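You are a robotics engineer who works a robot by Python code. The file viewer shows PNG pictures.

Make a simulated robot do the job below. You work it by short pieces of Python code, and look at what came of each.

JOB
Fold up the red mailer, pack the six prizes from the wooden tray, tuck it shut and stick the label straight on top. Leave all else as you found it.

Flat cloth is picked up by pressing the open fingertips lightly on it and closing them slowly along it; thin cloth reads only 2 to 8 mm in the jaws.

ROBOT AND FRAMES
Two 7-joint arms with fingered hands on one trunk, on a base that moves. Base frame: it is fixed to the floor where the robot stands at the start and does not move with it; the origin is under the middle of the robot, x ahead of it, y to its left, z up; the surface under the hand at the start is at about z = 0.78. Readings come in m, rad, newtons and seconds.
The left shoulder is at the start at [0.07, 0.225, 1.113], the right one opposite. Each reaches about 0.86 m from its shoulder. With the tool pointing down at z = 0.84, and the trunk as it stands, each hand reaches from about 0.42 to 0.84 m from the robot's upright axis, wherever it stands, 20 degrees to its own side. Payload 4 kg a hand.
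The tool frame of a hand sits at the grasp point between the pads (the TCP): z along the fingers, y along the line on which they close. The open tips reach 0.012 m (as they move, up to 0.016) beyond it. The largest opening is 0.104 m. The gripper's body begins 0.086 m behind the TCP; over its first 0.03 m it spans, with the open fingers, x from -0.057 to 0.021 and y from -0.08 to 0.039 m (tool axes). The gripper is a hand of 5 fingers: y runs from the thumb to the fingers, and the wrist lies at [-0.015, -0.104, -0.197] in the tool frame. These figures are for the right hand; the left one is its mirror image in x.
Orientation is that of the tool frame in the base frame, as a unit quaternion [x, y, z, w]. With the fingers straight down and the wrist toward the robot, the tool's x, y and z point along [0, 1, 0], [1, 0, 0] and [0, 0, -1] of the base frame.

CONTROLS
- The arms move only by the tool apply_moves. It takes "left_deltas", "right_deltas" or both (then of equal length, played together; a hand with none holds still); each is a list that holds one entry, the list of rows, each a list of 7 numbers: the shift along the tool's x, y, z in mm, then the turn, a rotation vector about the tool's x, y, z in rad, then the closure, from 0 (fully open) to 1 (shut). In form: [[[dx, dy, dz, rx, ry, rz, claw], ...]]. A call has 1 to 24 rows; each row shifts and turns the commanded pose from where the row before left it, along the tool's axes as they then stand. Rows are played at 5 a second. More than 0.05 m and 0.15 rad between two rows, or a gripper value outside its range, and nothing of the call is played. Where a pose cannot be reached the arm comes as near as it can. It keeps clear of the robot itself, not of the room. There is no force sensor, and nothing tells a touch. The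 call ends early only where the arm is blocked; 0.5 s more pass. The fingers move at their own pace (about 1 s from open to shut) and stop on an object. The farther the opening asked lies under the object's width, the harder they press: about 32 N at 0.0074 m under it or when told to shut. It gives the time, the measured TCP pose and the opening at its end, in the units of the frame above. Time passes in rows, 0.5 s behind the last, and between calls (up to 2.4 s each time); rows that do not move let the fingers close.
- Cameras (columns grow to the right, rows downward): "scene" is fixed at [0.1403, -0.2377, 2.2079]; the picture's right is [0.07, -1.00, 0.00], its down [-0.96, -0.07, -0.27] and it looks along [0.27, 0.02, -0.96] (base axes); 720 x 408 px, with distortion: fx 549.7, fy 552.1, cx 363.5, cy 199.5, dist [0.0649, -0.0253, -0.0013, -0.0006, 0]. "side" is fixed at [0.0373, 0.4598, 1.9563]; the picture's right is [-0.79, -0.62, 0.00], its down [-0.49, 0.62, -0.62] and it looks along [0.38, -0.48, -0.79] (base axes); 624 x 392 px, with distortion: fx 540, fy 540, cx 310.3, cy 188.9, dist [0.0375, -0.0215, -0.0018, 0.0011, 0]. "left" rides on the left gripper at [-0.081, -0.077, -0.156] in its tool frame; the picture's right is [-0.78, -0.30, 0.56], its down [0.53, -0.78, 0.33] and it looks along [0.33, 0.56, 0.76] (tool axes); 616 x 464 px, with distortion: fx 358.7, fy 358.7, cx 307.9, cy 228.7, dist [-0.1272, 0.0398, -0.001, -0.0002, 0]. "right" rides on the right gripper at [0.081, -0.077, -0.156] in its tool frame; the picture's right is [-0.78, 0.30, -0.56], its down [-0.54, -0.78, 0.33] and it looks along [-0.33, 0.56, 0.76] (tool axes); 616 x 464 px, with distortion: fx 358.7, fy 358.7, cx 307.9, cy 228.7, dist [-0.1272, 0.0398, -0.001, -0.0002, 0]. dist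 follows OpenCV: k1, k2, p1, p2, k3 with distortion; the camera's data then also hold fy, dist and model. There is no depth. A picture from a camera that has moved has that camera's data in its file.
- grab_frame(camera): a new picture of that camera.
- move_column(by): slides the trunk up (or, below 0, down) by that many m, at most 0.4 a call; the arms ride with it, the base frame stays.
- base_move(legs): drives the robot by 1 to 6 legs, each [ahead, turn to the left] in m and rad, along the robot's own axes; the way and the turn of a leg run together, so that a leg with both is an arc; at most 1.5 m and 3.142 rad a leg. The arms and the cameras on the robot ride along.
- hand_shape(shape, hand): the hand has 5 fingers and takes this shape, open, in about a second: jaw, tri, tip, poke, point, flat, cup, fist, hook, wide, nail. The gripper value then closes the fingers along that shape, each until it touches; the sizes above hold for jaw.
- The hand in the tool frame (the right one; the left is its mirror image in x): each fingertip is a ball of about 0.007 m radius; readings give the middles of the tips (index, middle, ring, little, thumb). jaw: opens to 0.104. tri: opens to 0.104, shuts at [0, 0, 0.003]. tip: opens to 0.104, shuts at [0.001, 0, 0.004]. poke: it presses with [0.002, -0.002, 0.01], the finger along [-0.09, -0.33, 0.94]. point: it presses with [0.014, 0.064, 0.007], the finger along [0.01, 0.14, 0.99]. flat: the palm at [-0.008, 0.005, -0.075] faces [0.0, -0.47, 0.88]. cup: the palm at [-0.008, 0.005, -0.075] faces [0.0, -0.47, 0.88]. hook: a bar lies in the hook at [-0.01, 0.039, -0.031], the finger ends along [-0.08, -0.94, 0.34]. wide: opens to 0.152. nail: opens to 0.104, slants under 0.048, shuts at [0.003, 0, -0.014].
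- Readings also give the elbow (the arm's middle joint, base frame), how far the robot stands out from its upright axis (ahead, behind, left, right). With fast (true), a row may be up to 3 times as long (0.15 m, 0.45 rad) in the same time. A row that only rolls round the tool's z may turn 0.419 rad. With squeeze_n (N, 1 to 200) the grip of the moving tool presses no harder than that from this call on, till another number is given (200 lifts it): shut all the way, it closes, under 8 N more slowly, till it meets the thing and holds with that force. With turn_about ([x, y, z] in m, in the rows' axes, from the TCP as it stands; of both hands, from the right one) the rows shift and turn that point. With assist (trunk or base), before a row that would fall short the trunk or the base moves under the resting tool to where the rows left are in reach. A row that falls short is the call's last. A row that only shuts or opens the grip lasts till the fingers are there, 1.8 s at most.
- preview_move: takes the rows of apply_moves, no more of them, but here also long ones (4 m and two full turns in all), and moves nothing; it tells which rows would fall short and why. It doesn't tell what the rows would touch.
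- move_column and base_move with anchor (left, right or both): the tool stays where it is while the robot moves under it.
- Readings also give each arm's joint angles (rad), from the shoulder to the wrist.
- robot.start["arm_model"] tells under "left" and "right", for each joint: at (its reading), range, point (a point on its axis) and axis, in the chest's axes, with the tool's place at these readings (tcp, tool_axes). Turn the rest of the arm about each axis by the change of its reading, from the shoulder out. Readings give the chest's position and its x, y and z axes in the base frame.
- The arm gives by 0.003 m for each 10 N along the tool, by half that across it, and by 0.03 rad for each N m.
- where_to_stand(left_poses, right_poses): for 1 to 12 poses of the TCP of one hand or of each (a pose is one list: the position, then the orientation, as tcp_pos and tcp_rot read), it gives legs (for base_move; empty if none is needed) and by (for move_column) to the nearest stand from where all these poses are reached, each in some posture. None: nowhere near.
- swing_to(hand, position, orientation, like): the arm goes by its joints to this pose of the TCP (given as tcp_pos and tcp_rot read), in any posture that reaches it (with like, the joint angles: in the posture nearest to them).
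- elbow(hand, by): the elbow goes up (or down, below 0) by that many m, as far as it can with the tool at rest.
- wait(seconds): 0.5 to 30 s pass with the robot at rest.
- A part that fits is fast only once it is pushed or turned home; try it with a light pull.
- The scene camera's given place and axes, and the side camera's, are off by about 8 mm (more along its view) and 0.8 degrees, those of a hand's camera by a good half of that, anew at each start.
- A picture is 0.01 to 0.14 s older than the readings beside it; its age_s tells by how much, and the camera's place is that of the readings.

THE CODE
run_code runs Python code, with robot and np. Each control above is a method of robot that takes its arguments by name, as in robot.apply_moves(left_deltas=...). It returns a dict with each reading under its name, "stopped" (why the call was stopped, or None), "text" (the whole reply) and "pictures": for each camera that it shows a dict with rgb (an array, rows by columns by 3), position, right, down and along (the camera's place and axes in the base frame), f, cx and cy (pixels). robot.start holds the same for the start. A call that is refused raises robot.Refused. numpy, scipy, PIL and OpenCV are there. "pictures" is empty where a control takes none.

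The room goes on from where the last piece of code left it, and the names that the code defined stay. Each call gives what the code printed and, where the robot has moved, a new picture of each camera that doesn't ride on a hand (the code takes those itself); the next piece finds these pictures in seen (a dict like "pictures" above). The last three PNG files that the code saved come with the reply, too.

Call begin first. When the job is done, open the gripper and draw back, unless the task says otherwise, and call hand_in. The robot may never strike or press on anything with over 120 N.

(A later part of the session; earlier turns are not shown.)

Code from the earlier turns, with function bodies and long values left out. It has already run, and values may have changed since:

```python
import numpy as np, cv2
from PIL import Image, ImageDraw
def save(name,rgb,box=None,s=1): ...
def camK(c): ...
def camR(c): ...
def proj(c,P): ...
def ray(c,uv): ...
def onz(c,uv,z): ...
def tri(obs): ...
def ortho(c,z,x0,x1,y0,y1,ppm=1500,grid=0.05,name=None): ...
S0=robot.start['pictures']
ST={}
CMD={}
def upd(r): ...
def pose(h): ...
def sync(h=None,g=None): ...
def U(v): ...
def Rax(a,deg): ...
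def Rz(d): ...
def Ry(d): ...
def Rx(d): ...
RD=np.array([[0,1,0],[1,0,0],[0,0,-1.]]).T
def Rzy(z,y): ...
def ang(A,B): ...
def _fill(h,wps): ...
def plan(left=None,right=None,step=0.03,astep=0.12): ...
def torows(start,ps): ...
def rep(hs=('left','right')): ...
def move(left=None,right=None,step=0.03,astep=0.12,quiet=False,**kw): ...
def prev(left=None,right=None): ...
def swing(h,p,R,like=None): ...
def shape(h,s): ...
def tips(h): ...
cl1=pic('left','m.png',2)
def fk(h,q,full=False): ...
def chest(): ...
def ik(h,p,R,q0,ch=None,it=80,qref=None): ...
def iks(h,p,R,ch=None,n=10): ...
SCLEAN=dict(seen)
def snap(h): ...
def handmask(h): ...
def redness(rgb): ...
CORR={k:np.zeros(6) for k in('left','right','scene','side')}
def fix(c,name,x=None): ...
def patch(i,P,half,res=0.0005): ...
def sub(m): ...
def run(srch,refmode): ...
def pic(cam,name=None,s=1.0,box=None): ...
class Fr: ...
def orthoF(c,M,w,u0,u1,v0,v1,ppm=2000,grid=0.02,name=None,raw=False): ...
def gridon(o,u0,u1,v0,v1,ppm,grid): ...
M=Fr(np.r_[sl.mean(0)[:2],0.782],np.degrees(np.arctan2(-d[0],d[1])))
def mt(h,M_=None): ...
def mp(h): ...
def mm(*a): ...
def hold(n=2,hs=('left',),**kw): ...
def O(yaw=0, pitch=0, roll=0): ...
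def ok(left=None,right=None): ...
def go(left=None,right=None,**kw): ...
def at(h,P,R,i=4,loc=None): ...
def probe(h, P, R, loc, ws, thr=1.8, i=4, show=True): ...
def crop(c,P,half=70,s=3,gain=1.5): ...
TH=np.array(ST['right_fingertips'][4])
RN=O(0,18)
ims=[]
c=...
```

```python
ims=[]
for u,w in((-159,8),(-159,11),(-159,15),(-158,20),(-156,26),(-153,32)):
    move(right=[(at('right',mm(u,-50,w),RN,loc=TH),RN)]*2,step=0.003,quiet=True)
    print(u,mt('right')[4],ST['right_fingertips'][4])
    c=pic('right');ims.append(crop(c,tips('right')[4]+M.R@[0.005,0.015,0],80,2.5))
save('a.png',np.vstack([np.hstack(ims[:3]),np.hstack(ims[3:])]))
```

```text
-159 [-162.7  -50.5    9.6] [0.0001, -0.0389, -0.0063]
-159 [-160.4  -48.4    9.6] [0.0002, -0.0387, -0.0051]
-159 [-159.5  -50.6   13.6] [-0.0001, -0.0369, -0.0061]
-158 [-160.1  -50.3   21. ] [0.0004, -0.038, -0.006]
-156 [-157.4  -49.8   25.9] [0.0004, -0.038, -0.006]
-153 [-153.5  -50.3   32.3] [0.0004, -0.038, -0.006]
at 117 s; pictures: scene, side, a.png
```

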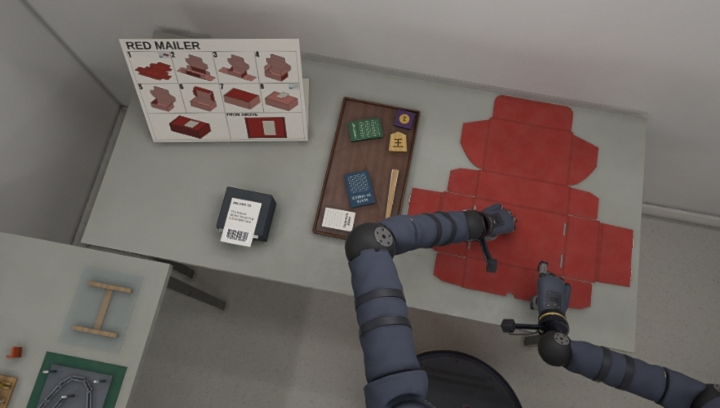

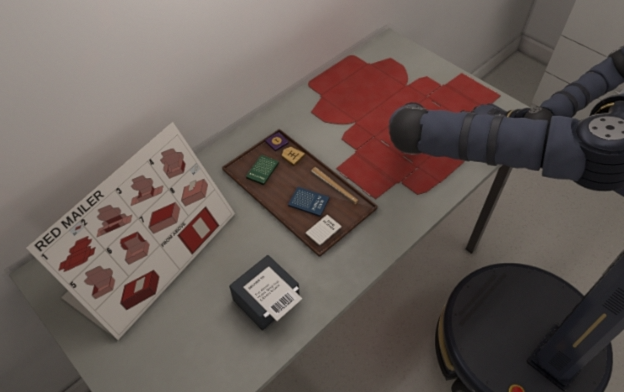

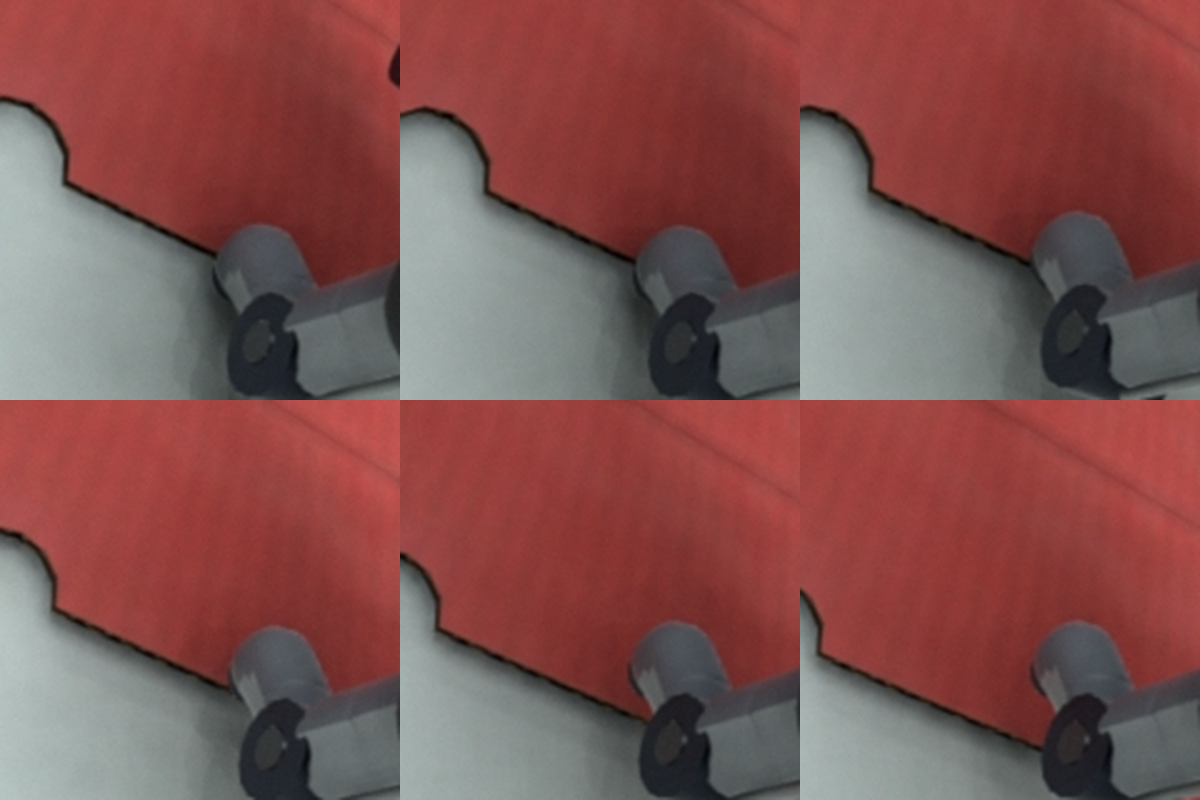

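```python
src=r'''
from scipy.optimize import least_squares
from matplotlib.path import Path as _P
''' if False else r'''
from scipy.optimize import least_squares
def _mir(p): return [(u,-v) for u,v in p]
_notch=[(-161.5+11*np.sin(a),-11*np.cos(a)) for a in np.linspace(0,np.pi,5)]
_earF=[(-84.5,123),(-84.5,197),(-88,200),(-144,200),(-156,175),(-160,123)]
_earB=[(85.5,123),(85.5,197),(89,200),(145,200),(157,175),(161,123)]
_dust=[(165,114.5),(168,128),(175,141),(186,154),(205,170),(232,186.5),(291,186.5),(315,114.5)]
_side=[(-83,126.5),(-83,207),(83,207),(83,126.5)]
_strip=[(-79,207),(-79,214),(79,214),(79,207)]
_inner=[(-79,214),(-76,293),(76,293),(79,214)]
# name: parent, hinge point, outward dir, polygon
PAN={'base':(None,None,None,[(-81.5,-126.5),(-81.5,126.5),(82,126.5),(82,-126.5)]),
'fw':('base',(-81.5,0),(-1,0),[(-81.5,-123),(-161.5,-123)]+_notch+[(-161.5,123),(-81.5,123)]),
'bw':('base',(82,0),(1,0),[(82,-123),(164,-123),(164,123),(82,123)]),
'lid':('bw',(164,0),(1,0),[(164,-114.5),(324,-114.5),(324,114.5),(164,114.5)]),
'tuck':('lid',(324,0),(1,0),[(324,-110),(376,-110),(391,-104),(398,-89),(398,89),(391,104),(376,110),(324,110)])}
for s_,k_ in((1,'L'),(-1,'R')):
    f_=(lambda p:p) if s_==1 else _mir
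    PAN['eF'+k_]=('fw',(0,123*s_),(0,s_),f_(_earF));PAN['eB'+k_]=('bw',(0,123*s_),(0,s_),f_(_earB))
    PAN['d'+k_]=('lid',(0,114.5*s_),(0,s_),f_(_dust))
    PAN['s'+k_]=('base',(0,126.5*s_),(0,s_),f_(_side));PAN['t'+k_]=('s'+k_,(0,207*s_),(0,s_),f_(_strip));PAN['i'+k_]=('t'+k_,(0,214*s_),(0,s_),f_(_inner))
def xforms(X):
    T={};B=np.eye(4);B[:3,:3]=Rz(X['yaw'])@Ry(X.get('pit',0))@Rx(X.get('rol',0));B[:3,3]=[X['x']/1000,X['y']/1000,0.7835+X.get('z',0)/1000];T['base']=B
    for k,(par,hp,d,poly) in PAN.items():
        if par is None: continue
        Q=Rax(np.cross([d[0],d[1],0],[0,0,1]),X.get(k,0)+1e-9);p=np.r_[hp,0]/1000;A=np.eye(4);A[:3,:3]=Q;A[:3,3]=p-Q@p;T[k]=T[par]@A
    return T
def ppt(X,k,u,v,n=0,T=None):
    A=(T or xforms(X))[k];return A[:3,:3]@np.array([u,v,n])/1000+A[:3,3]
def setM():
    global M;M=Fr([X['x']/1000,X['y']/1000,0.782],X['yaw'])
SAMP=[]
for k_,(par,hp,d,poly) in PAN.items():
    for i in range(len(poly)):
        a,b=np.array(poly[i],float),np.array(poly[(i+1)%len(poly)],float);L_=np.linalg.norm(b-a)
        if L_<8: continue
        n_=max(1,int(L_/9))
        for t in (np.arange(n_)+.5)/n_: SAMP.append((k_,a+(b-a)*t,(b-a)/L_))
SK=np.array([s[0] for s in SAMP]);SP=np.array([np.r_[s[1],0]/1000 for s in SAMP]);SD=np.array([np.r_[s[2],0] for s in SAMP])
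def spts(T):
    P=np.zeros_like(SP);D=np.zeros_like(SD)
    for k in PAN:
        m=SK==k;P[m]=SP[m]@T[k][:3,:3].T+T[k][:3,3];D[m]=SD[m]@T[k][:3,:3].T
    return P,D
def inpoly(q,poly):
    poly=np.array(poly,float);x,y=q[:,0],q[:,1];r=np.zeros(len(q),bool)
    for i in range(len(poly)):
        (a,b),(c,d)=poly[i],poly[i-1]
        if b!=d: r^=((b>y)!=(d>y))&(x<(c-a)*(y-b)/(d-b)+a)
    return r
def visible(c,P,T):
    v=np.ones(len(P),bool)
    for k in PAN:
        A=T[k];o=(c['position']-A[:3,3])@A[:3,:3];q=(P-A[:3,3])@A[:3,:3]
        t=q[:,2]/(q[:,2]-o[2]+1e-12);hit=q+(o-q)*t[:,None]
        v&=~((t>0)&(t<1)&(np.abs(q[:,2])>0.002)&inpoly(hit[:,:2]*1000,PAN[k][3]))
    return v
def overlay(c,X,s=1.5,box=None,gain=1.3,dots=True):
    T=xforms(X);P,D=spts(T);v=visible(c,P,T);uv=proj(c,P)
    im=Image.fromarray(np.clip(c['rgb']*float(gain),0,255).astype(np.uint8))
    if box=='auto':
        g=uv[(uv[:,0]>-500)];box=(max(0,int(g[:,0].min())-12),max(0,int(g[:,1].min())-12),min(im.width,int(g[:,0].max())+12),min(im.height,int(g[:,1].max())+12))
    box=box or (0,0,im.width,im.height);im=im.crop(box);w,h=int(im.width*s),int(im.height*s);o=np.array(im.resize((w,h),Image.LANCZOS))
    if dots:
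        for q in uv[v]:
            if q[0]>-500: cv2.circle(o,(int((q[0]+.5-box[0])*s),int((q[1]+.5-box[1])*s)),1,(0,255,255),-1)
    return o
def _bil(im,uv): return cv2.remap(im,uv[...,0].astype(np.float32),uv[...,1].astype(np.float32),cv2.INTER_LINEAR,borderValue=(np.nan,)*3)
def fit(cams,free,srch=(8,5,3,2),X0=None,verbose=True,inner=True):
    Y=dict(X0 or X);prior=dict(Y)
    pre=[]
    for c in cams:
        a=c['rgb'].astype(np.float32);rn=(a[...,0]-(a[...,1]+a[...,2])/2)/(a.sum(-1)+30)
        pre.append(cv2.GaussianBlur(np.dstack([rn,np.log(a[...,0]+10),a[...,1]]),(0,0),0.6))
    for S in srch:
        T=xforms(Y);P,D=spts(T);obs=[]
        for c,im in zip(cams,pre):
            uv=proj(c,P);d=proj(c,P+D*0.002)-uv;ln=np.linalg.norm(d,axis=1)+1e-9;n=np.stack([-d[:,1],d[:,0]],1)/ln[:,None]
            v=visible(c,P,T)&(uv[:,0]>2)&(uv[:,1]>2)&(uv[:,0]<im.shape[1]-3)&(uv[:,1]<im.shape[0]-3)
            fixed=c['f']>500;S_=S*(0.6 if fixed else 1.5)+0.5
            ts=np.arange(-np.ceil(S_)-2,np.ceil(S_)+2.01,0.5);pr=_bil(im,uv[:,None]+n[:,None]*ts[None,:,None])
            a,b=pr[:,:-6],pr[:,6:];tt=ts[3:-3]
            sil=np.abs(pr[:,4:-2,0]-pr[:,2:-4,0])*(np.maximum(a[...,0],b[...,0])>0.2)*(np.minimum(a[...,0],b[...,0])<0.13)*(np.maximum(a[...,2],b[...,2])>(75 if fixed else 62))
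            inn=np.abs(pr[:,4:-2,1]-pr[:,2:-4,1])*(np.minimum(a[...,0],b[...,0])>0.17)*0.4*inner
            sc=np.nan_to_num(np.maximum(sil,inn))*np.exp(-0.5*(tt/(S_*1.3))**2)
            j=sc.argmax(1);best=sc.max(1);v&=(best>0.025)&(j>0)&(j<len(tt)-1)
            j=j.clip(1,len(tt)-2);r=np.arange(len(j));l,m_,h=sc[r,j-1],sc[r,j],sc[r,j+1]
            off=tt[j]+0.5*np.clip((l-h)/(2*(l-2*m_+h)-1e-9),-.5,.5)
            obs.append((c,v,(uv+n*off[:,None])[v],n[v],np.minimum(1,best[v]/0.08)*(1.5 if fixed else 0.7)))
        def res(x):
            Z=dict(Y);Z.update(zip(free,x));P,_=spts(xforms(Z))
            return np.concatenate([((proj(c,P[v])-q)*n).sum(1)*w for c,v,q,n,w in obs]+[np.array([(Z[k]-prior.get(k,0))/12 for k in free])])
        s=least_squares(res,[Y.get(k,0) for k in free],loss='cauchy',f_scale=max(0.7,S/3),diff_step=None,max_nfev=15)
        Y.update(zip(free,[float(a) for a in s.x]))
    if verbose:
        sd=np.sqrt(np.diag(np.linalg.pinv(s.jac.T@s.jac)))
        print('fit n',[int(o[1].sum()) for o in obs],'med %.2f'%np.median(np.abs(s.fun)),' '.join('%s=%.1f(%.1f)'%(k,Y[k],e) for k,e in zip(free,sd)))
    return Y
def cams4(which=('scene','side','left','right')): return [pic(k) for k in which]
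def tile(ims,name='a.png',cols=2):
    rows=[]
    for i in range(0,len(ims),cols):
        r=ims[i:i+cols];H=max(a.shape[0] for a in r);rows.append(np.hstack([np.pad(a,((0,H-a.shape[0]),(0,4),(0,0))) for a in r]))
    Wd=max(a.shape[1] for a in rows);Image.fromarray(np.vstack([np.pad(a,((0,4),(0,Wd-a.shape[1]),(0,0))) for a in rows])).save(name)
def show(cs,Y=None,name='a.png',dots=True,sh=1.0,sf=2.2):
    tile([overlay(c,Y or X,sf if c['f']>500 else sh,'auto' if c['f']>500 else None,dots=dots) for c in cs],name)
'''
open('lib7.py','w').write(src);exec(src)
X={'x':M.o[0]*1000,'y':M.o[1]*1000,'yaw':M.yaw}
cs=cams4()
X=fit(cs,['x','y','yaw']);X=fit(cs,['x','y','yaw','fw','eFL','eFR']);setM();show(cs)
```

```text
fit n [233, 18, 114, 151] med 0.45 x=491.5(0.2) y=-630.7(0.2) yaw=-7.9(0.1)
fit n [233, 23, 118, 156] med 0.45 x=491.4(0.2) y=-630.2(0.3) yaw=-7.9(0.1) fw=0.0(0.5) eFL=16.0(1.1) eFR=0.9(0.6)
at 117 s; pictures: a.png
```

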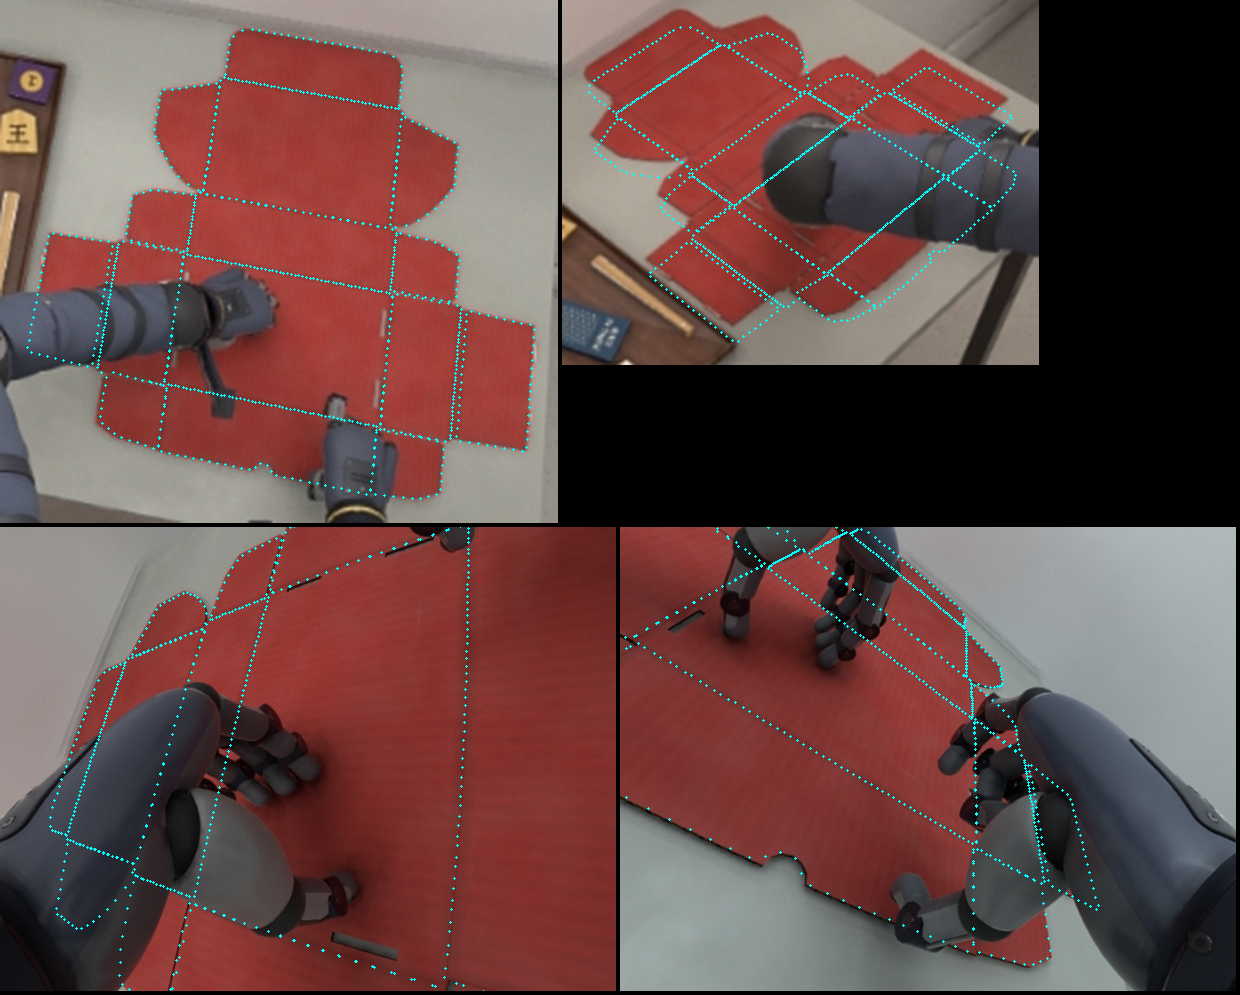

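```python
X0={'x':486.4,'y':-631.9,'yaw':-9.29}
pts=[((76,293),(548,591)),((-76,293),(702,714)),((76,-293),(1060,217)),((291,186.5),(454,365)),((291,-186.5),(776,151)),((-144,200),(869,700)),((145,200),(571,471)),((145,-200),(921,228)),((-144,-200),(1216,412))]
P=np.array([ppt(X0,'base',u,v,1) for (u,v),_ in pts]);q=(np.array([b for _,b in pts])+.5)/4-.5+[200,20]
c=S0['side']
# add the label's corners, seen by the left hand and scene cameras
cl=fix(cl1,'left');sc=fix(SCLEAN['scene'],'scene')
save('a.png',SCLEAN['scene']['rgb'],(205,175,295,260),6);save('b.png',SCLEAN['side']['rgb'],(220,245,310,335),6)
s=least_squares(lambda x:np.r_[(proj(fix(c,'side',x),P)-q).ravel()/0.4,x/np.r_[[0.006]*3,[0.01]*3]],np.zeros(6));print(s.x,s.fun[:18]*0.4)
CORR['side']=s.x;X['eFL']=0
```

```text
[-0.0074 -0.003  -0.0083 -0.0026 -0.0079  0.0057] [-0.3623 -0.3008  0.0347  0.1301  0.0091 -0.0594 -0.4123 -0.2529  0.1061  0.3127 -0.0823 -0.3306  0.1536  0.4956 -0.0769  0.04    0.5448 -0.0177]
at 117 s; pictures: a.png, b.png
```

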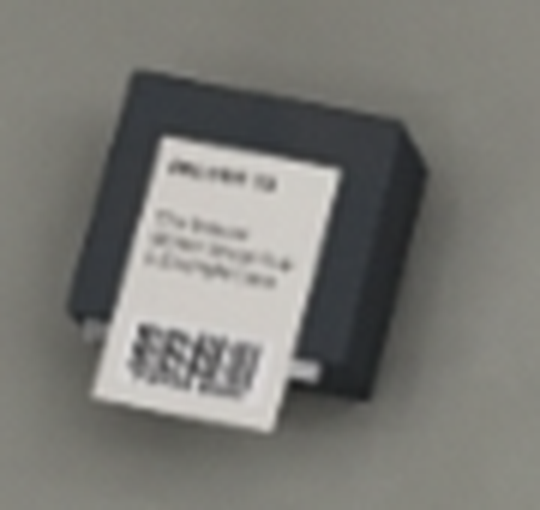

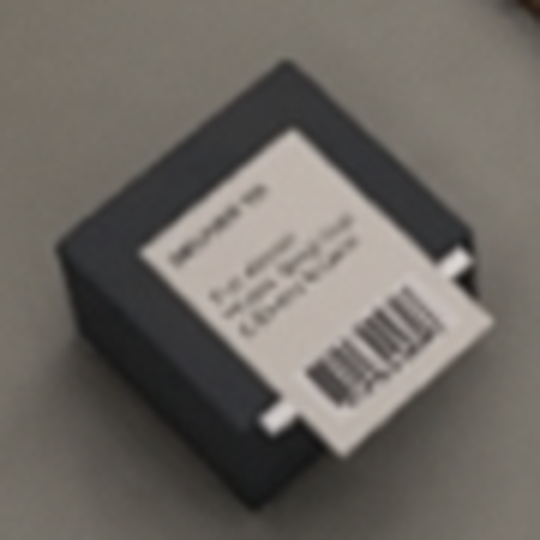

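```python
sd=fix(SCLEAN['side'],'side')
LAB=[]
for a,b,c_ in zip([(160,137),(342,168),(274,432),(92,399)],[(139,253),(294,127),(494,320),(342,458)],[(759,502),(929,424),(1063,711),(849,776)]):
    P,e=tri([(sc,(np.array(a)+.5)/6-.5+[205,175]),(sd,(np.array(b)+.5)/6-.5+[220,245]),(cl,(np.array(c_)+.5)/2-.5)]);LAB.append(P);print(P,e)
LAB=np.array(LAB);print(np.linalg.norm(LAB-np.roll(LAB,1,0),axis=1))
for uv in [(635,351),(647,114),(80,243)]: print(uv,onz(sc,uv,0.782))
M0=Fr([0.4864,-0.6319,0.782],-9.29)
print(M0(-0.240,0.300,0),M0(-0.221,-0.316,0),M0(0.41,-0.298,0))
move(left=[(CMD['left'][0]+[0,0,0.1],None,None)],right=[(CMD['right'][0]+[0,0,0.1],None,None)],quiet=True)
r=upd(robot.base_move(legs=[[-0.16,-0.015]]));print(r['stopped'],ST['robot x, y, heading']);sync();rep()
```

```text
[0.5286 0.1121 0.8548] [array([ 0.7, -0.3]), array([0.7, 0.6]), array([-2.5,  0. ])]
[0.5183 0.0347 0.855 ] [array([0.3, 0.2]), array([0.5, 0.4]), array([-2.4, -1.4])]
[0.4043 0.0503 0.8562] [array([-0. , -0.1]), array([1. , 0.2]), array([-2.9, -1.5])]
[0.4143 0.1268 0.8535] [array([ 0.2, -0.2]), array([0.9, 0.4]), array([-2.4, -1.2])]
[0.1152 0.0782 0.1151 0.0773]
(635, 351) [ 0.2196 -0.9123  0.782 ]
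(647, 114) [ 0.8608 -0.9954  0.782 ]
(80, 243) [0.4019 0.5031 0.782 ]
[ 0.298  -0.2971  0.782 ] [ 0.2173 -0.9081  0.782 ] [ 0.8429 -0.9922  0.782 ]
None [-0.2066, -0.5184, -0.135]
left p [ 0.3315 -0.5513  0.8927] err mm [0. 0. 0.] rot err [0. 0. 0.] gap 0.0525 q [1.543, 0.494, -2.1, 1.614, 1.302, -0.398, 0.307] t 120.3
right p [ 0.2096 -0.6496  0.9217] err mm [0. 0. 0.] rot err [0. 0. 0.] gap 0.0602 q [0.618, 0.585, -1.372, 2.255, -0.23, -1.66, 1.415] t 120.3
at 120 s; pictures: scene, side
```

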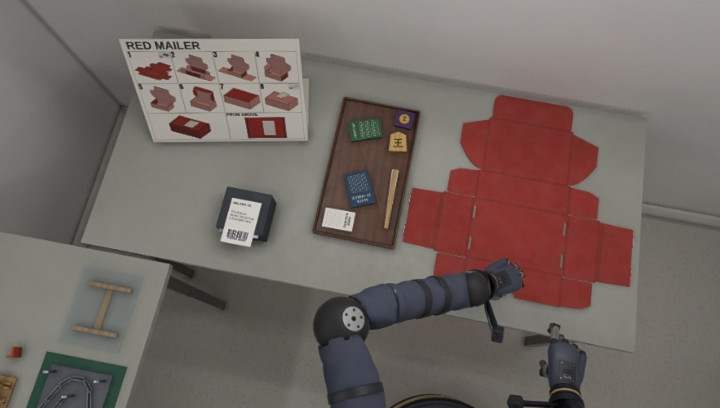

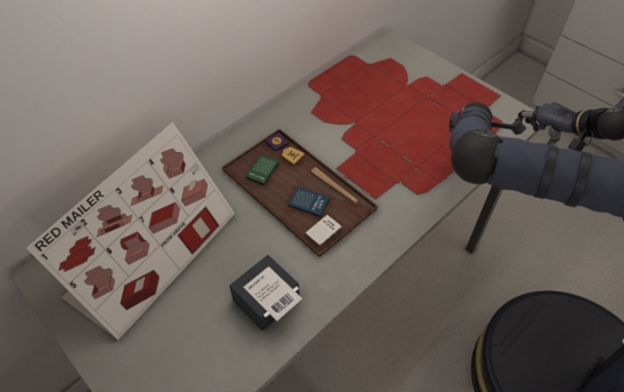

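```python
Tb=Fr([0.2175,-0.910,0.782],-7.4)
def tb(*a): return Tb(np.array(a[0] if len(a)==1 else a,float)/1000)
def OT(yaw=0,pitch=0,roll=0): return Tb.R@Rz(yaw)@Ry(-pitch)@Rx(roll)@RD
def where(): print('mailer in table frame',np.round(Tb.inv([X['x']/1000,X['y']/1000,0.782])[:2]*1000,1),round(X['yaw']-Tb.yaw,1),{k:round(v) for k,v in X.items() if k not in('x','y','yaw')})
move(left=[(CMD['left'][0]+[0,0,0.12],None,0.15)],right=[(tb(0,130,260),OT(10,10))],quiet=True)
r=upd(robot.move_column(by=-0.11));sync()
r=upd(robot.base_move(legs=[[0.05,0]]));sync();print(ST['robot x, y, heading'],ST['chest position'])
RL=O(-60,-0.8)
go(left=[(mm(25,45,60),RL,0.15),(mm(25,45,20),RL,0.15)])
print(mt('left'))
move(left=[(mm(25,45,9.5),RL)]*3,step=0.004);print(mt('left'))
```

```text
[-0.1582, -0.5215, -0.132] [-0.1601, -0.5228, 1.1577]
left p [ 0.5241 -0.5871  0.7983] err mm [ 1.7  2.  -3.7] rot err [-0.1  0.1 -0.1] gap 0.0893 q [1.349, 0.195, -1.703, 0.763, 1.953, -0.757, -0.695] t 128.0
[[46.5 -1.4 11.9]
 [61.7  9.  11.6]
 [75.9 15.  15. ]
 [90.3 23.6 31.9]
 [-0.2 92.5 13.9]]
left p [ 0.5232 -0.5894  0.7939] err mm [ 0.8 -0.3  2.4] rot err [-0.8 -0.5 -0.3] gap 0.088 q [1.332, 0.192, -1.693, 0.756, 1.95, -0.737, -0.709] t 129.2
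[[45.9 -3.9  8.2]
 [60.3  6.8  9.4]
 [75.3 12.5 11.5]
 [89.5 21.2 28.5]
 [-0.7 90.1  8.7]]
at 129 s; pictures: scene, side
```

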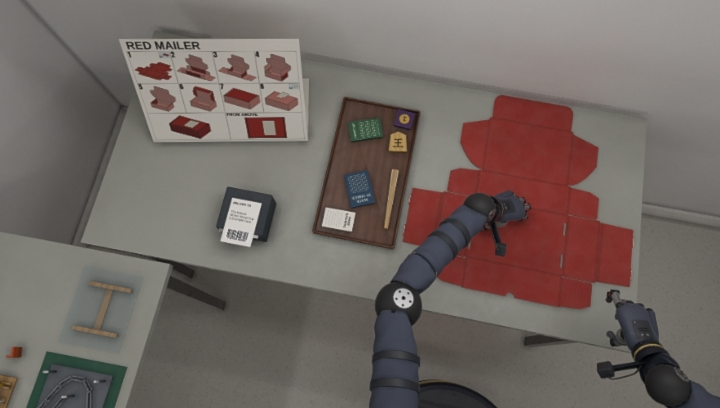

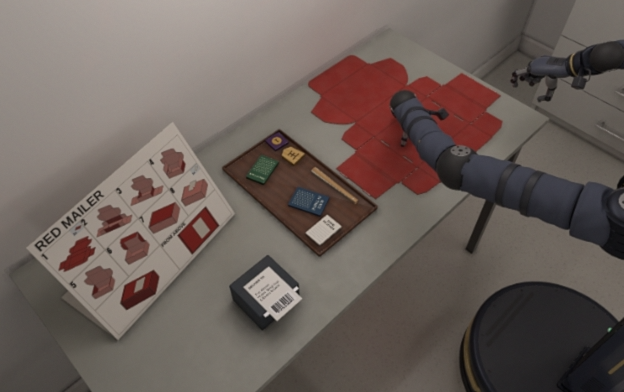

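```python
p=CMD['left'][0].copy();p[2]=0.782+0.0105
d=Tb.R@np.array([-0.04,-0.008,0])
go(left=[(p+d,None)]*2,step=0.006)
X['x']+=d[0]*1000;X['y']+=d[1]*1000
cs=cams4(('scene','side','left'));X=fit(cs,['x','y','yaw']);setM();where();show(cs[:2],sf=1.6)
```

```text
left p [ 0.4845 -0.5931  0.7955] err mm [ 2.8 -1.2  3. ] rot err [-0.7 -0.4 -0. ] gap 0.085 q [1.401, 0.293, -1.833, 1.045, 1.876, -0.614, -0.473] t 131.3
fit n [77, 108, 48] med 0.57 x=452.7(0.9) y=-625.2(0.3) yaw=-8.1(0.1)
mailer in table frame [196.6 312.7] -0.7 {'fw': 0, 'eFL': 0, 'eFR': 1}
at 131 s; pictures: scene, side, a.png
```

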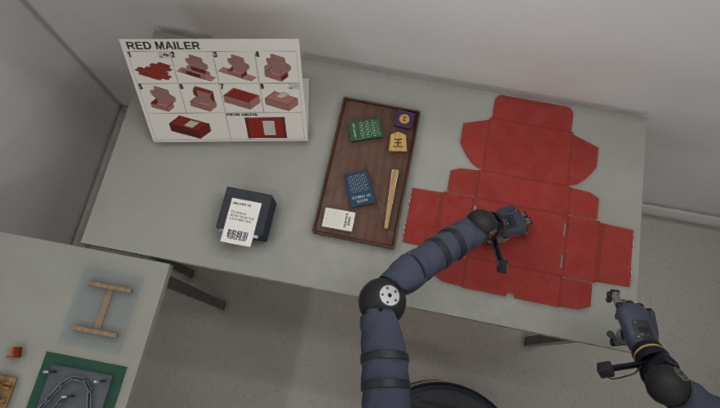

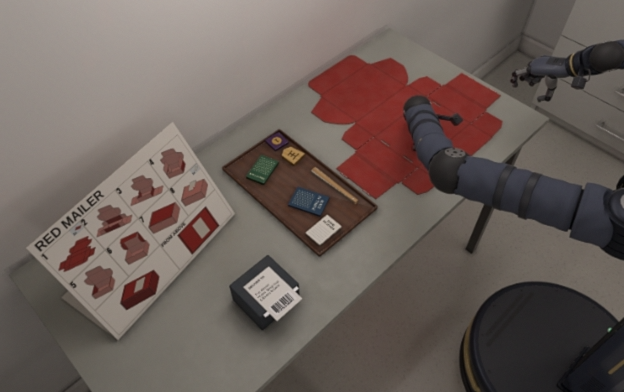

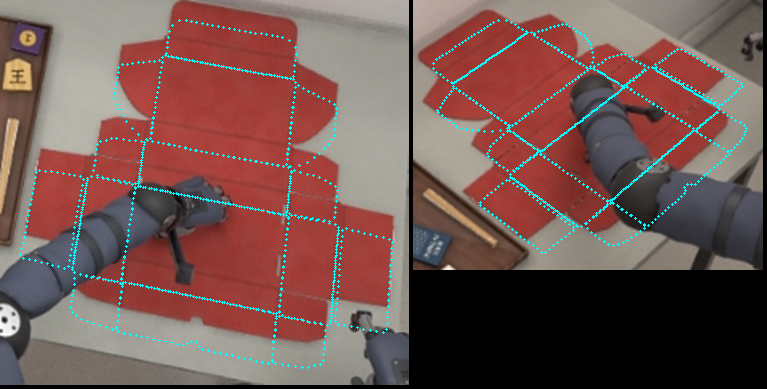

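```python
X['x']-=d[0]*1000;X['y']-=d[1]*1000;X.update(x=491.4,y=-630.2,yaw=-7.9)
cs=cams4(('scene','side','left'));X=fit(cs,['x','y','yaw']);setM();where()
go(left=[(mm(25,45,25),RL,0.15),(mm(25,45,25),RL,0.15)]);hold(3);rep(['left']);print(mt('left'))
move(left=[(mm(25,45,7),RL)]*3,step=0.004);print(mt('left'))
c0=pic('left')
p=CMD['left'][0].copy();d=Tb.R@np.array([-0.015,-0.003,0])
go(left=[(p+d,None)]*2,step=0.003);print(mt('left'))
cs=cams4(('scene','side','left'));X=fit(cs,['x','y','yaw'],srch=(14,8,4,2));where();tile([c0['rgb'],cs[2]['rgb']])
```

```text
fit n [237, 232, 101] med 0.29 x=491.5(0.2) y=-631.0(0.2) yaw=-7.9(0.0)
mailer in table frame [235.8 312. ] -0.5 {'fw': 0, 'eFL': 0, 'eFR': 1}
left p [ 0.5229 -0.59    0.8061] err mm [ 0.4 -0.1 -0.9] rot err [-0.2  0.  -0.3] gap 0.0879 q [1.367, 0.199, -1.719, 0.782, 1.957, -0.756, -0.675] t 132.3
left p [ 0.5232 -0.59    0.8061] err mm [ 0.7 -0.1 -0.9] rot err [-0.1 -0.1 -0.3] gap 0.0879 q [1.367, 0.201, -1.719, 0.784, 1.957, -0.754, -0.674] t 132.9
[[45.4 -2.5 19.1]
 [60.4  6.2 19.6]
 [75.2 12.6 22.9]
 [89.5 21.2 39.8]
 [-0.9 90.8 21.7]]
left p [ 0.5249 -0.5926  0.7948] err mm [ 2.4 -2.7  5.8] rot err [-1.1 -0.7 -0. ] gap 0.0871 q [1.333, 0.185, -1.695, 0.747, 1.957, -0.733, -0.716] t 134.5
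[[47.7 -4.8  8.8]
 [63.   5.  10.2]
 [77.4 10.5 12.8]
 [91.4 19.4 29.8]
 [ 1.  88.3  9.3]]
left p [ 0.5126 -0.5946  0.7933] err mm [ 5.4 -3.7  4.3] rot err [-1.2 -1.   0.3] gap 0.0906 q [1.367, 0.23, -1.775, 0.866, 1.962, -0.665, -0.628] t 136.4
[[ 36.1  -8.4   7.4]
 [ 53.2  -3.4   8.5]
 [ 65.7   7.1  11.5]
 [ 79.6  16.1  28.6]
 [-10.6  83.9   8.1]]
fit n [257, 238, 98] med 0.38 x=491.2(0.2) y=-631.2(0.2) yaw=-7.9(0.0)
mailer in table frame [235.5 311.7] -0.5 {'fw': 0, 'eFL': 0, 'eFR': 1}
at 136 s; pictures: scene, side, a.png
```

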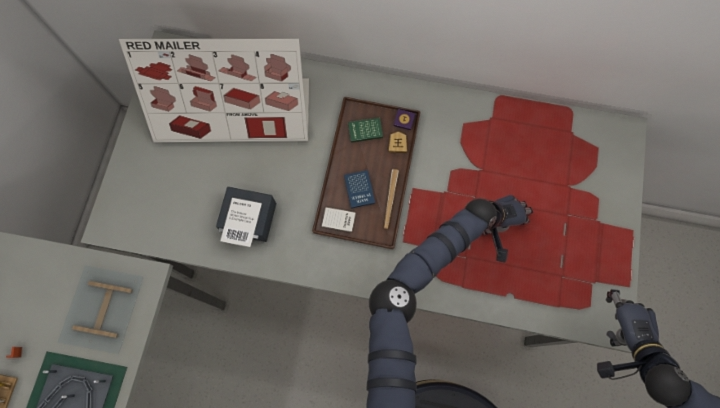

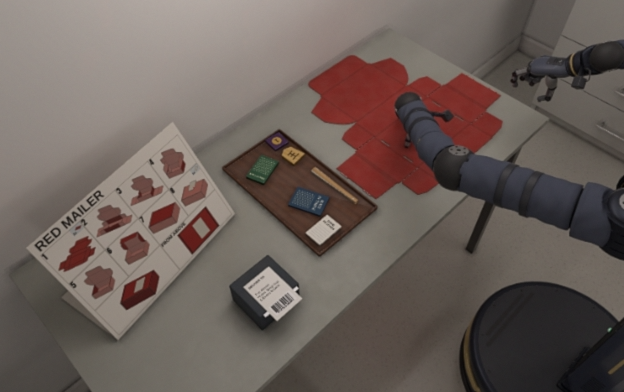

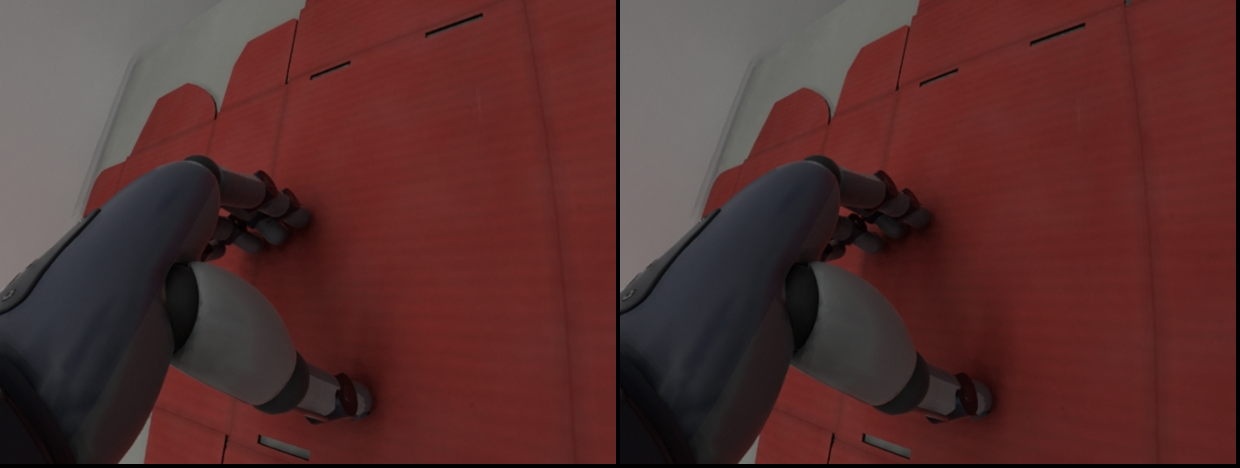

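```python
go(left=[(CMD['left'][0]+[0,0,0.02],None),(mm(-60,110,170),O(-35,0))])
go(right=[(mm(-100,-150,130),O(45,35))])
ims=[];SH={}
for s_ in('flat','point','poke','hook','tri'):
    shape('left',s_);hold(2);SH[s_]=np.array(ST['left_fingertips']);c=pic('right');ims.append(crop(c,CMD['left'][0]+[0,0,0.04],140,1.3))
tile(ims,cols=3)
```

```text
left p [ 0.4506 -0.5129  0.9486] err mm [ 3.4  0.8 -3.4] rot err [-0.4 -0.  -0.1] gap 0.0874 q [1.916, 0.581, -2.101, 1.662, 1.503, -0.63, 0.552] t 138.4
right p [ 0.3733 -0.7634  0.9113] err mm [ 1.6  2.3 -0.7] rot err [-0.1  0.1 -0.2] gap 0.0602 q [1.061, 1.157, -1.419, 1.932, 1.061, -0.096, 0.211] t 140.3
left flat [[-0.0116, 0.0955, -0.0243], [0.0107, 0.1013, -0.014], [0.0324, 0.0933, -0.0183], [0.0545, 0.074, -0.0339], [-0.047, 0.0528, -0.0461]] 0.0958
left point [[-0.0149, 0.0643, -0.0013], [0.0083, -0.0085, -0.0515], [0.0236, -0.0102, -0.0554], [0.0376, -0.0096, -0.0605], [-0.0184, 0.0341, -0.0268]] 0.0
left poke [[-0.0005, 0.006, 0.0054], [0.0086, -0.0032, -0.0441], [0.0248, -0.0077, -0.0491], [0.0377, -0.0096, -0.0549], [-0.0117, 0.0012, -0.0378]] 0.0
left hook [[-0.0082, 0.0349, -0.0151], [0.0101, 0.0384, -0.0081], [0.0296, 0.0331, -0.0152], [0.0478, 0.0247, -0.0284], [-0.048, 0.0498, -0.0416]] 0.04
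left tri [[-0.0091, 0.0578, 0.0029], [0.0089, 0.0568, 0.0032], [0.0248, -0.0073, -0.0535], [0.0373, -0.0069, -0.0581], [-0.0063, -0.0555, 0.0035]] 0.0984
at 150 s; pictures: scene, side, a.png
```

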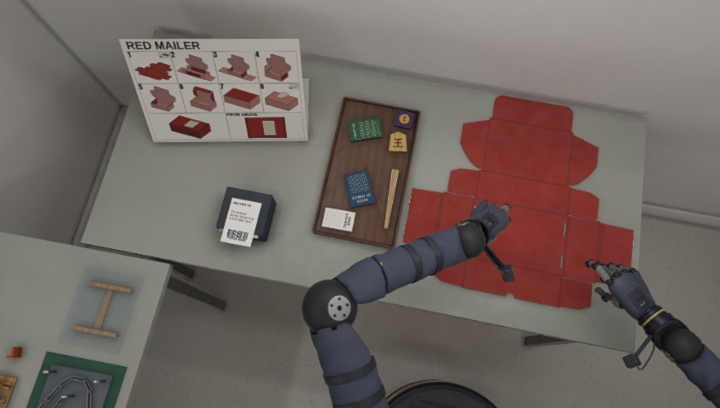

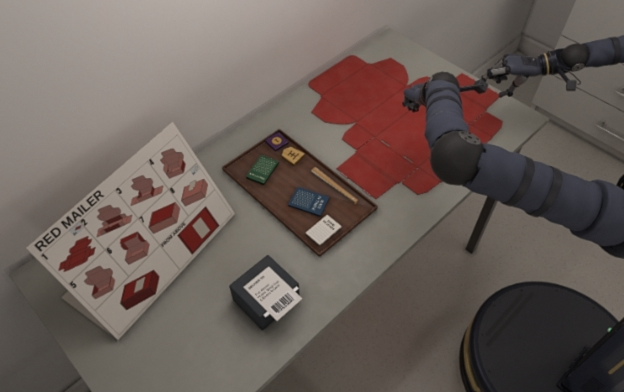

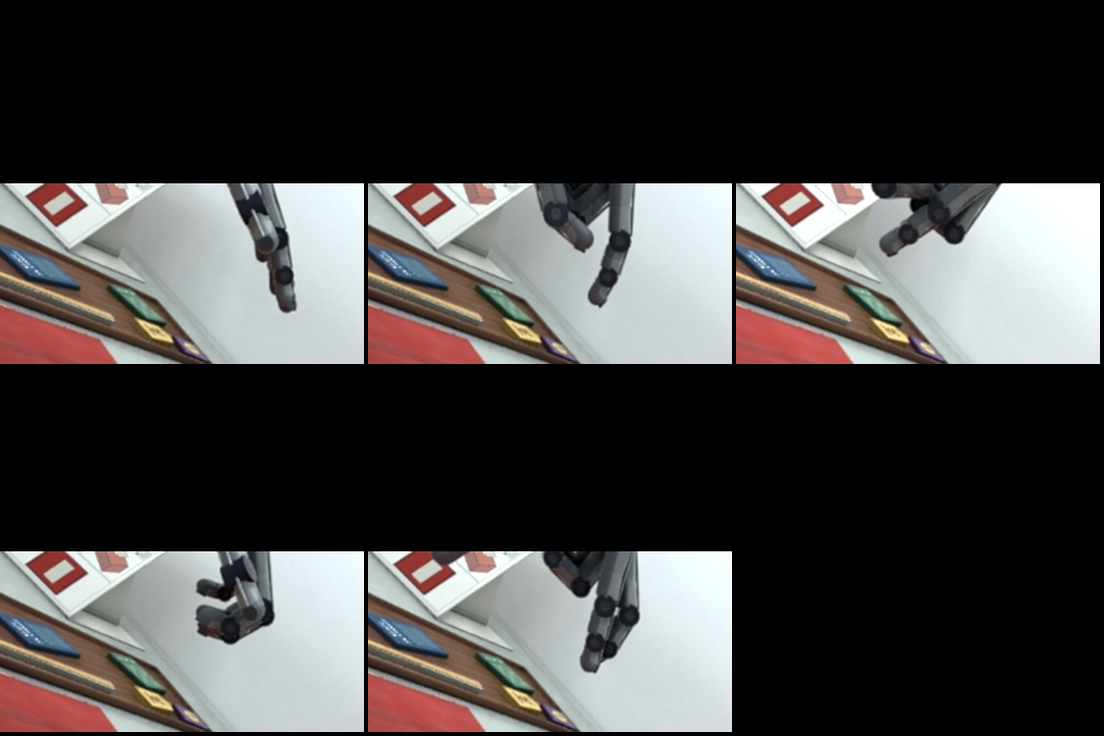

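```python
go(right=[(mm(-200,-230,120),O(20,20))],quiet=True)
shape('left','flat');hold(2)
FM=np.array(ST['left_fingertips'][1]);RL=O(-35,15,0)
go(left=[(at('left',mm(20,0,60),RL,1),RL),(at('left',mm(20,0,16),RL,1),RL)]);print(mt('left'))
for w in(11,8,5):
    move(left=[(at('left',mm(20,0,w),RL,loc=FM),RL)]*3,quiet=True);print(w,mp('left')[2]-M.inv(CMD['left'][0])[2]*1000,mt('left')[:,2])
p=CMD['left'][0].copy();d=Tb.R@np.array([-0.02,-0.003,0])
go(left=[(p+d,None)]*2,step=0.003);print(mt('left'))
cs=cams4(('scene','side','left'));X=fit(cs[:2],['x','y','yaw'],srch=(20,14,8,4,2));where();show(cs,sf=1.4,sh=0.8)
```

```text
left flat [[-0.0114, 0.0922, -0.0191], [0.0103, 0.1043, -0.0182], [0.0323, 0.0891, -0.0153], [0.0535, 0.0693, -0.0283], [-0.0468, 0.0531, -0.0461]] 0.0
left p [ 0.4344 -0.5736  0.7477] err mm [ 0.5  1.4 -4.5] rot err [ 0.   0.5 -0.3] gap 0.0 q [1.236, 0.513, -1.869, 1.534, 0.272, -0.478, 1.278] t 154.4
[[ -2.8  -8.5   8.5]
 [ 20.4   1.1  10.8]
 [ 25.6  23.7  13.1]
 [ 19.   57.5  18.8]
 [-51.7  -7.8  25.5]]
11 -4.22646059046469 [ 7.1  7.7  8.6 14.2 20.9]
8 -1.026460590464687 [ 7.7  8.1  9.3 14.8 21.2]
5 -0.7264605904646899 [ 7.6  6.3  8.2 12.6 18.7]
left p [ 0.4143 -0.5765  0.7407] err mm [ 0.6 -1.1 -0.5] rot err [-0.6 -0.2  0.1] gap 0.0 q [1.169, 0.531, -1.822, 1.588, 0.19, -0.534, 1.297] t 159.5
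[[-19.1 -15.9   8.1]
 [  2.4  -2.2   6.8]
 [  6.3  18.9   8.7]
 [ -1.3  52.9  12.8]
 [-71.6 -12.9  19.1]]
fit n [251, 224] med 0.27 x=484.7(0.2) y=-631.6(0.2) yaw=-7.9(0.0)
mailer in table frame [229.1 310.5] -0.5 {'fw': 0, 'eFL': 0, 'eFR': 1}
at 160 s; pictures: scene, side, a.png
```

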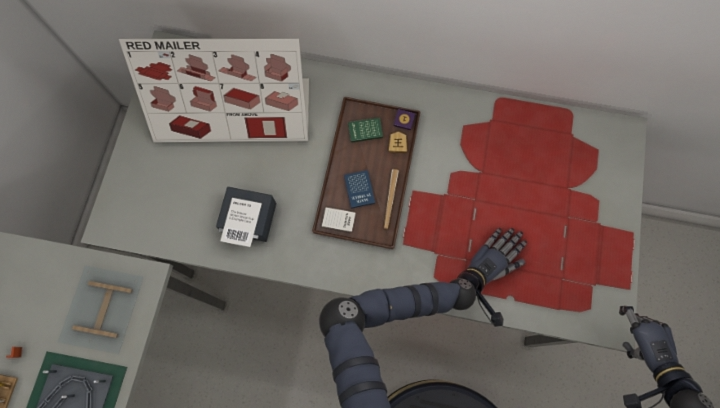

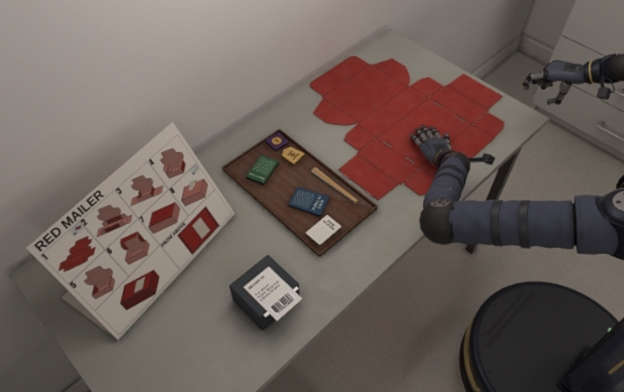

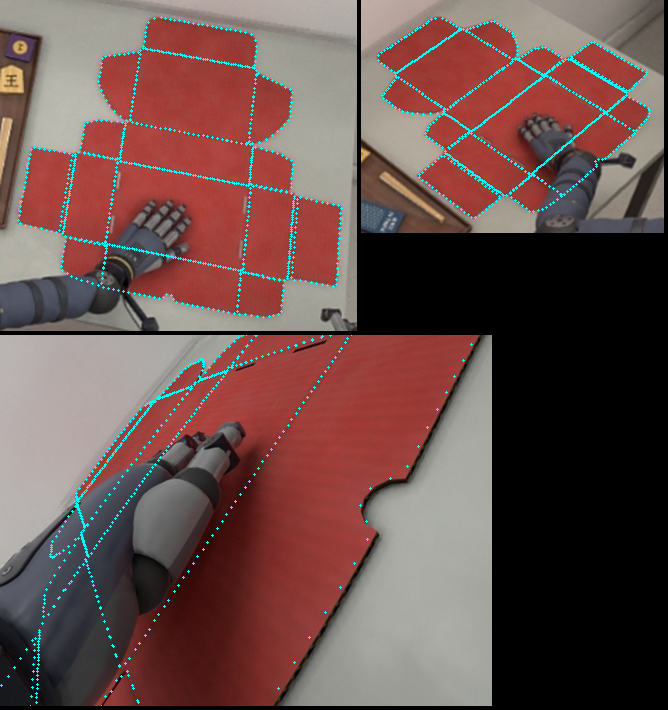

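```python
p=CMD['left'][0]-[0,0,0.004];d=Tb.R@np.array([-0.025,-0.003,0])
go(left=[(p,None),(p,None),(p+d,None),(p+d,None)],step=0.004);print(mt('left'))
cs=cams4(('scene','side'));X=fit(cs[:2],['x','y','yaw'],srch=(20,14,8,4,2));where()
```

```text
left p [ 0.3916 -0.5774  0.7387] err mm [ 3.1 -2.2  1.5] rot err [-0.9 -0.9  0.3] gap 0.0 q [1.124, 0.557, -1.803, 1.669, 0.103, -0.597, 1.34] t 161.8
[[-42.4 -19.2   7.4]
 [-22.2  -6.9   6.4]
 [-16.6  15.4   7.9]
 [-24.4  49.4  11.8]
 [-94.5 -16.6  17.5]]
fit n [252, 233] med 0.27 x=475.5(0.2) y=-631.4(0.2) yaw=-7.9(0.0)
mailer in table frame [219.9 309.6] -0.5 {'fw': 0, 'eFL': 0, 'eFR': 1}
at 162 s; pictures: scene, side
```

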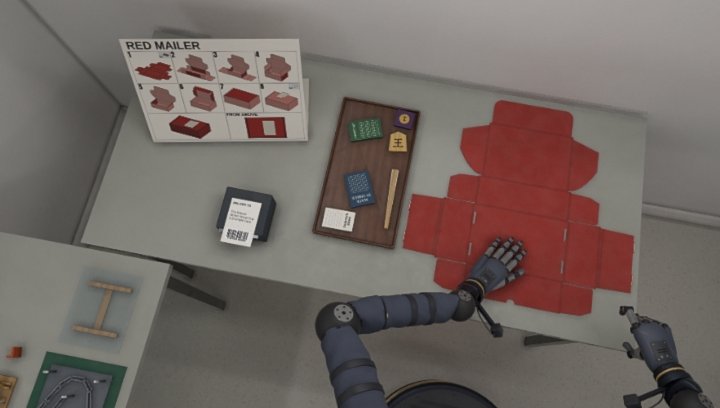

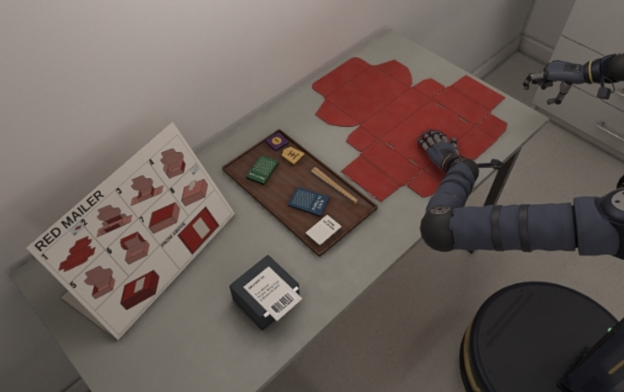

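```python
setM()
go(left=[(CMD['left'][0]+[0,0,0.1],None)],quiet=True)
shape('left','point');shape('right','point');hold(3,('left','right'))
PT={h:np.array(ST[h+'_fingertips'][0]) for h in('left','right')};print(PT)
def pt(h,P,R): return (at(h,P,R,loc=PT[h]),R)
RL=O(-10,0);RR=O(10,0)
go(left=[pt('left',mm(95,240,80),RL),pt('left',mm(95,240,20),RL)],right=[pt('right',mm(95,-240,80),RR),pt('right',mm(95,-240,20),RR)])
hold(3,('left','right'));print(mt('left')[0],mt('right')[0])
for w in(12,9,7,5.5):
    move(left=[pt('left',mm(95,240,w),RL)]*2,right=[pt('right',mm(95,-240,w),RR)]*2,quiet=True);print(w,mt('left')[0],mt('right')[0])
move(left=[pt('left',mm(60,240,6),RL)]*2,right=[pt('right',mm(60,-240,6),RR)]*2,step=0.005);print(mt('left')[0],mt('right')[0])
Y=dict(X);Y['x']-=18
cs=cams4();X=fit(cs[:2],['x','y','yaw'],srch=(20,14,8,4,2),X0=Y);where();show(cs,sf=1.4,sh=0.8)
```

```text
left point [[-0.0143, 0.0653, -0.0011], [0.0088, -0.0079, -0.0523], [0.0249, -0.0107, -0.0561], [0.0383, -0.0101, -0.0614], [-0.019, 0.0331, -0.027]] 0.0
right point [[0.0138, 0.0658, -0.0016], [-0.0098, -0.0083, -0.0516], [-0.0251, -0.0102, -0.0562], [-0.0385, -0.0104, -0.0617], [0.0188, 0.0335, -0.0276]] 0.0001
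{'left': array([-0.0138,  0.0623,  0.    ]), 'right': array([ 0.0139,  0.0629, -0.001 ])}
left p [ 0.5468 -0.3733  0.7979] err mm [-0.5  1.  -4.1] rot err [-0.3 -0.  -0.1] gap 0.0963 q [1.52, 0.658, -2.033, 1.271, 1.197, -0.534, 0.766] t 169.3
right p [ 0.4726 -0.9001  0.8002] err mm [-1.8 -1.8 -0.8] rot err [-0.2  0.2 -0. ] gap 0.0958 q [0.937, 0.719, -0.995, 1.264, 0.908, -0.925, 0.311] t 169.3
[ 95.  239.5  17. ] [  95.3 -241.3   19.2]
12 [ 96.  239.9   8.7] [  95.8 -240.    11.1]
9 [ 97.8 239.4   4.7] [  97.8 -239.4    9.5]
7 [ 96.8 239.3   3.1] [  97.1 -239.9    7. ]
5.5 [ 97.1 239.4   3.5] [  96.2 -240.9    6.1]
left p [ 0.5153 -0.3701  0.7855] err mm [ 2.7 -0.5 -2.5] rot err [-0.5 -0.3  0. ] gap 0.0001 q [1.491, 0.73, -2.028, 1.412, 0.993, -0.55, 0.948] t 175.7
right p [ 0.4412 -0.8941  0.788 ] err mm [ 1.4 -0.6  1. ] rot err [-0.2  0.2 -0. ] gap 0.0 q [0.852, 0.792, -0.986, 1.407, 0.852, -0.915, 0.4] t 175.7
[ 62.2 239.8   2.4] [  60.9 -241.4    5.6]
fit n [217, 202] med 0.29 x=456.1(0.2) y=-628.1(0.3) yaw=-7.6(0.1)
mailer in table frame [200.3 310.3] -0.2 {'fw': 0, 'eFL': 0, 'eFR': 1}
at 176 s; pictures: scene, side, a.png
```

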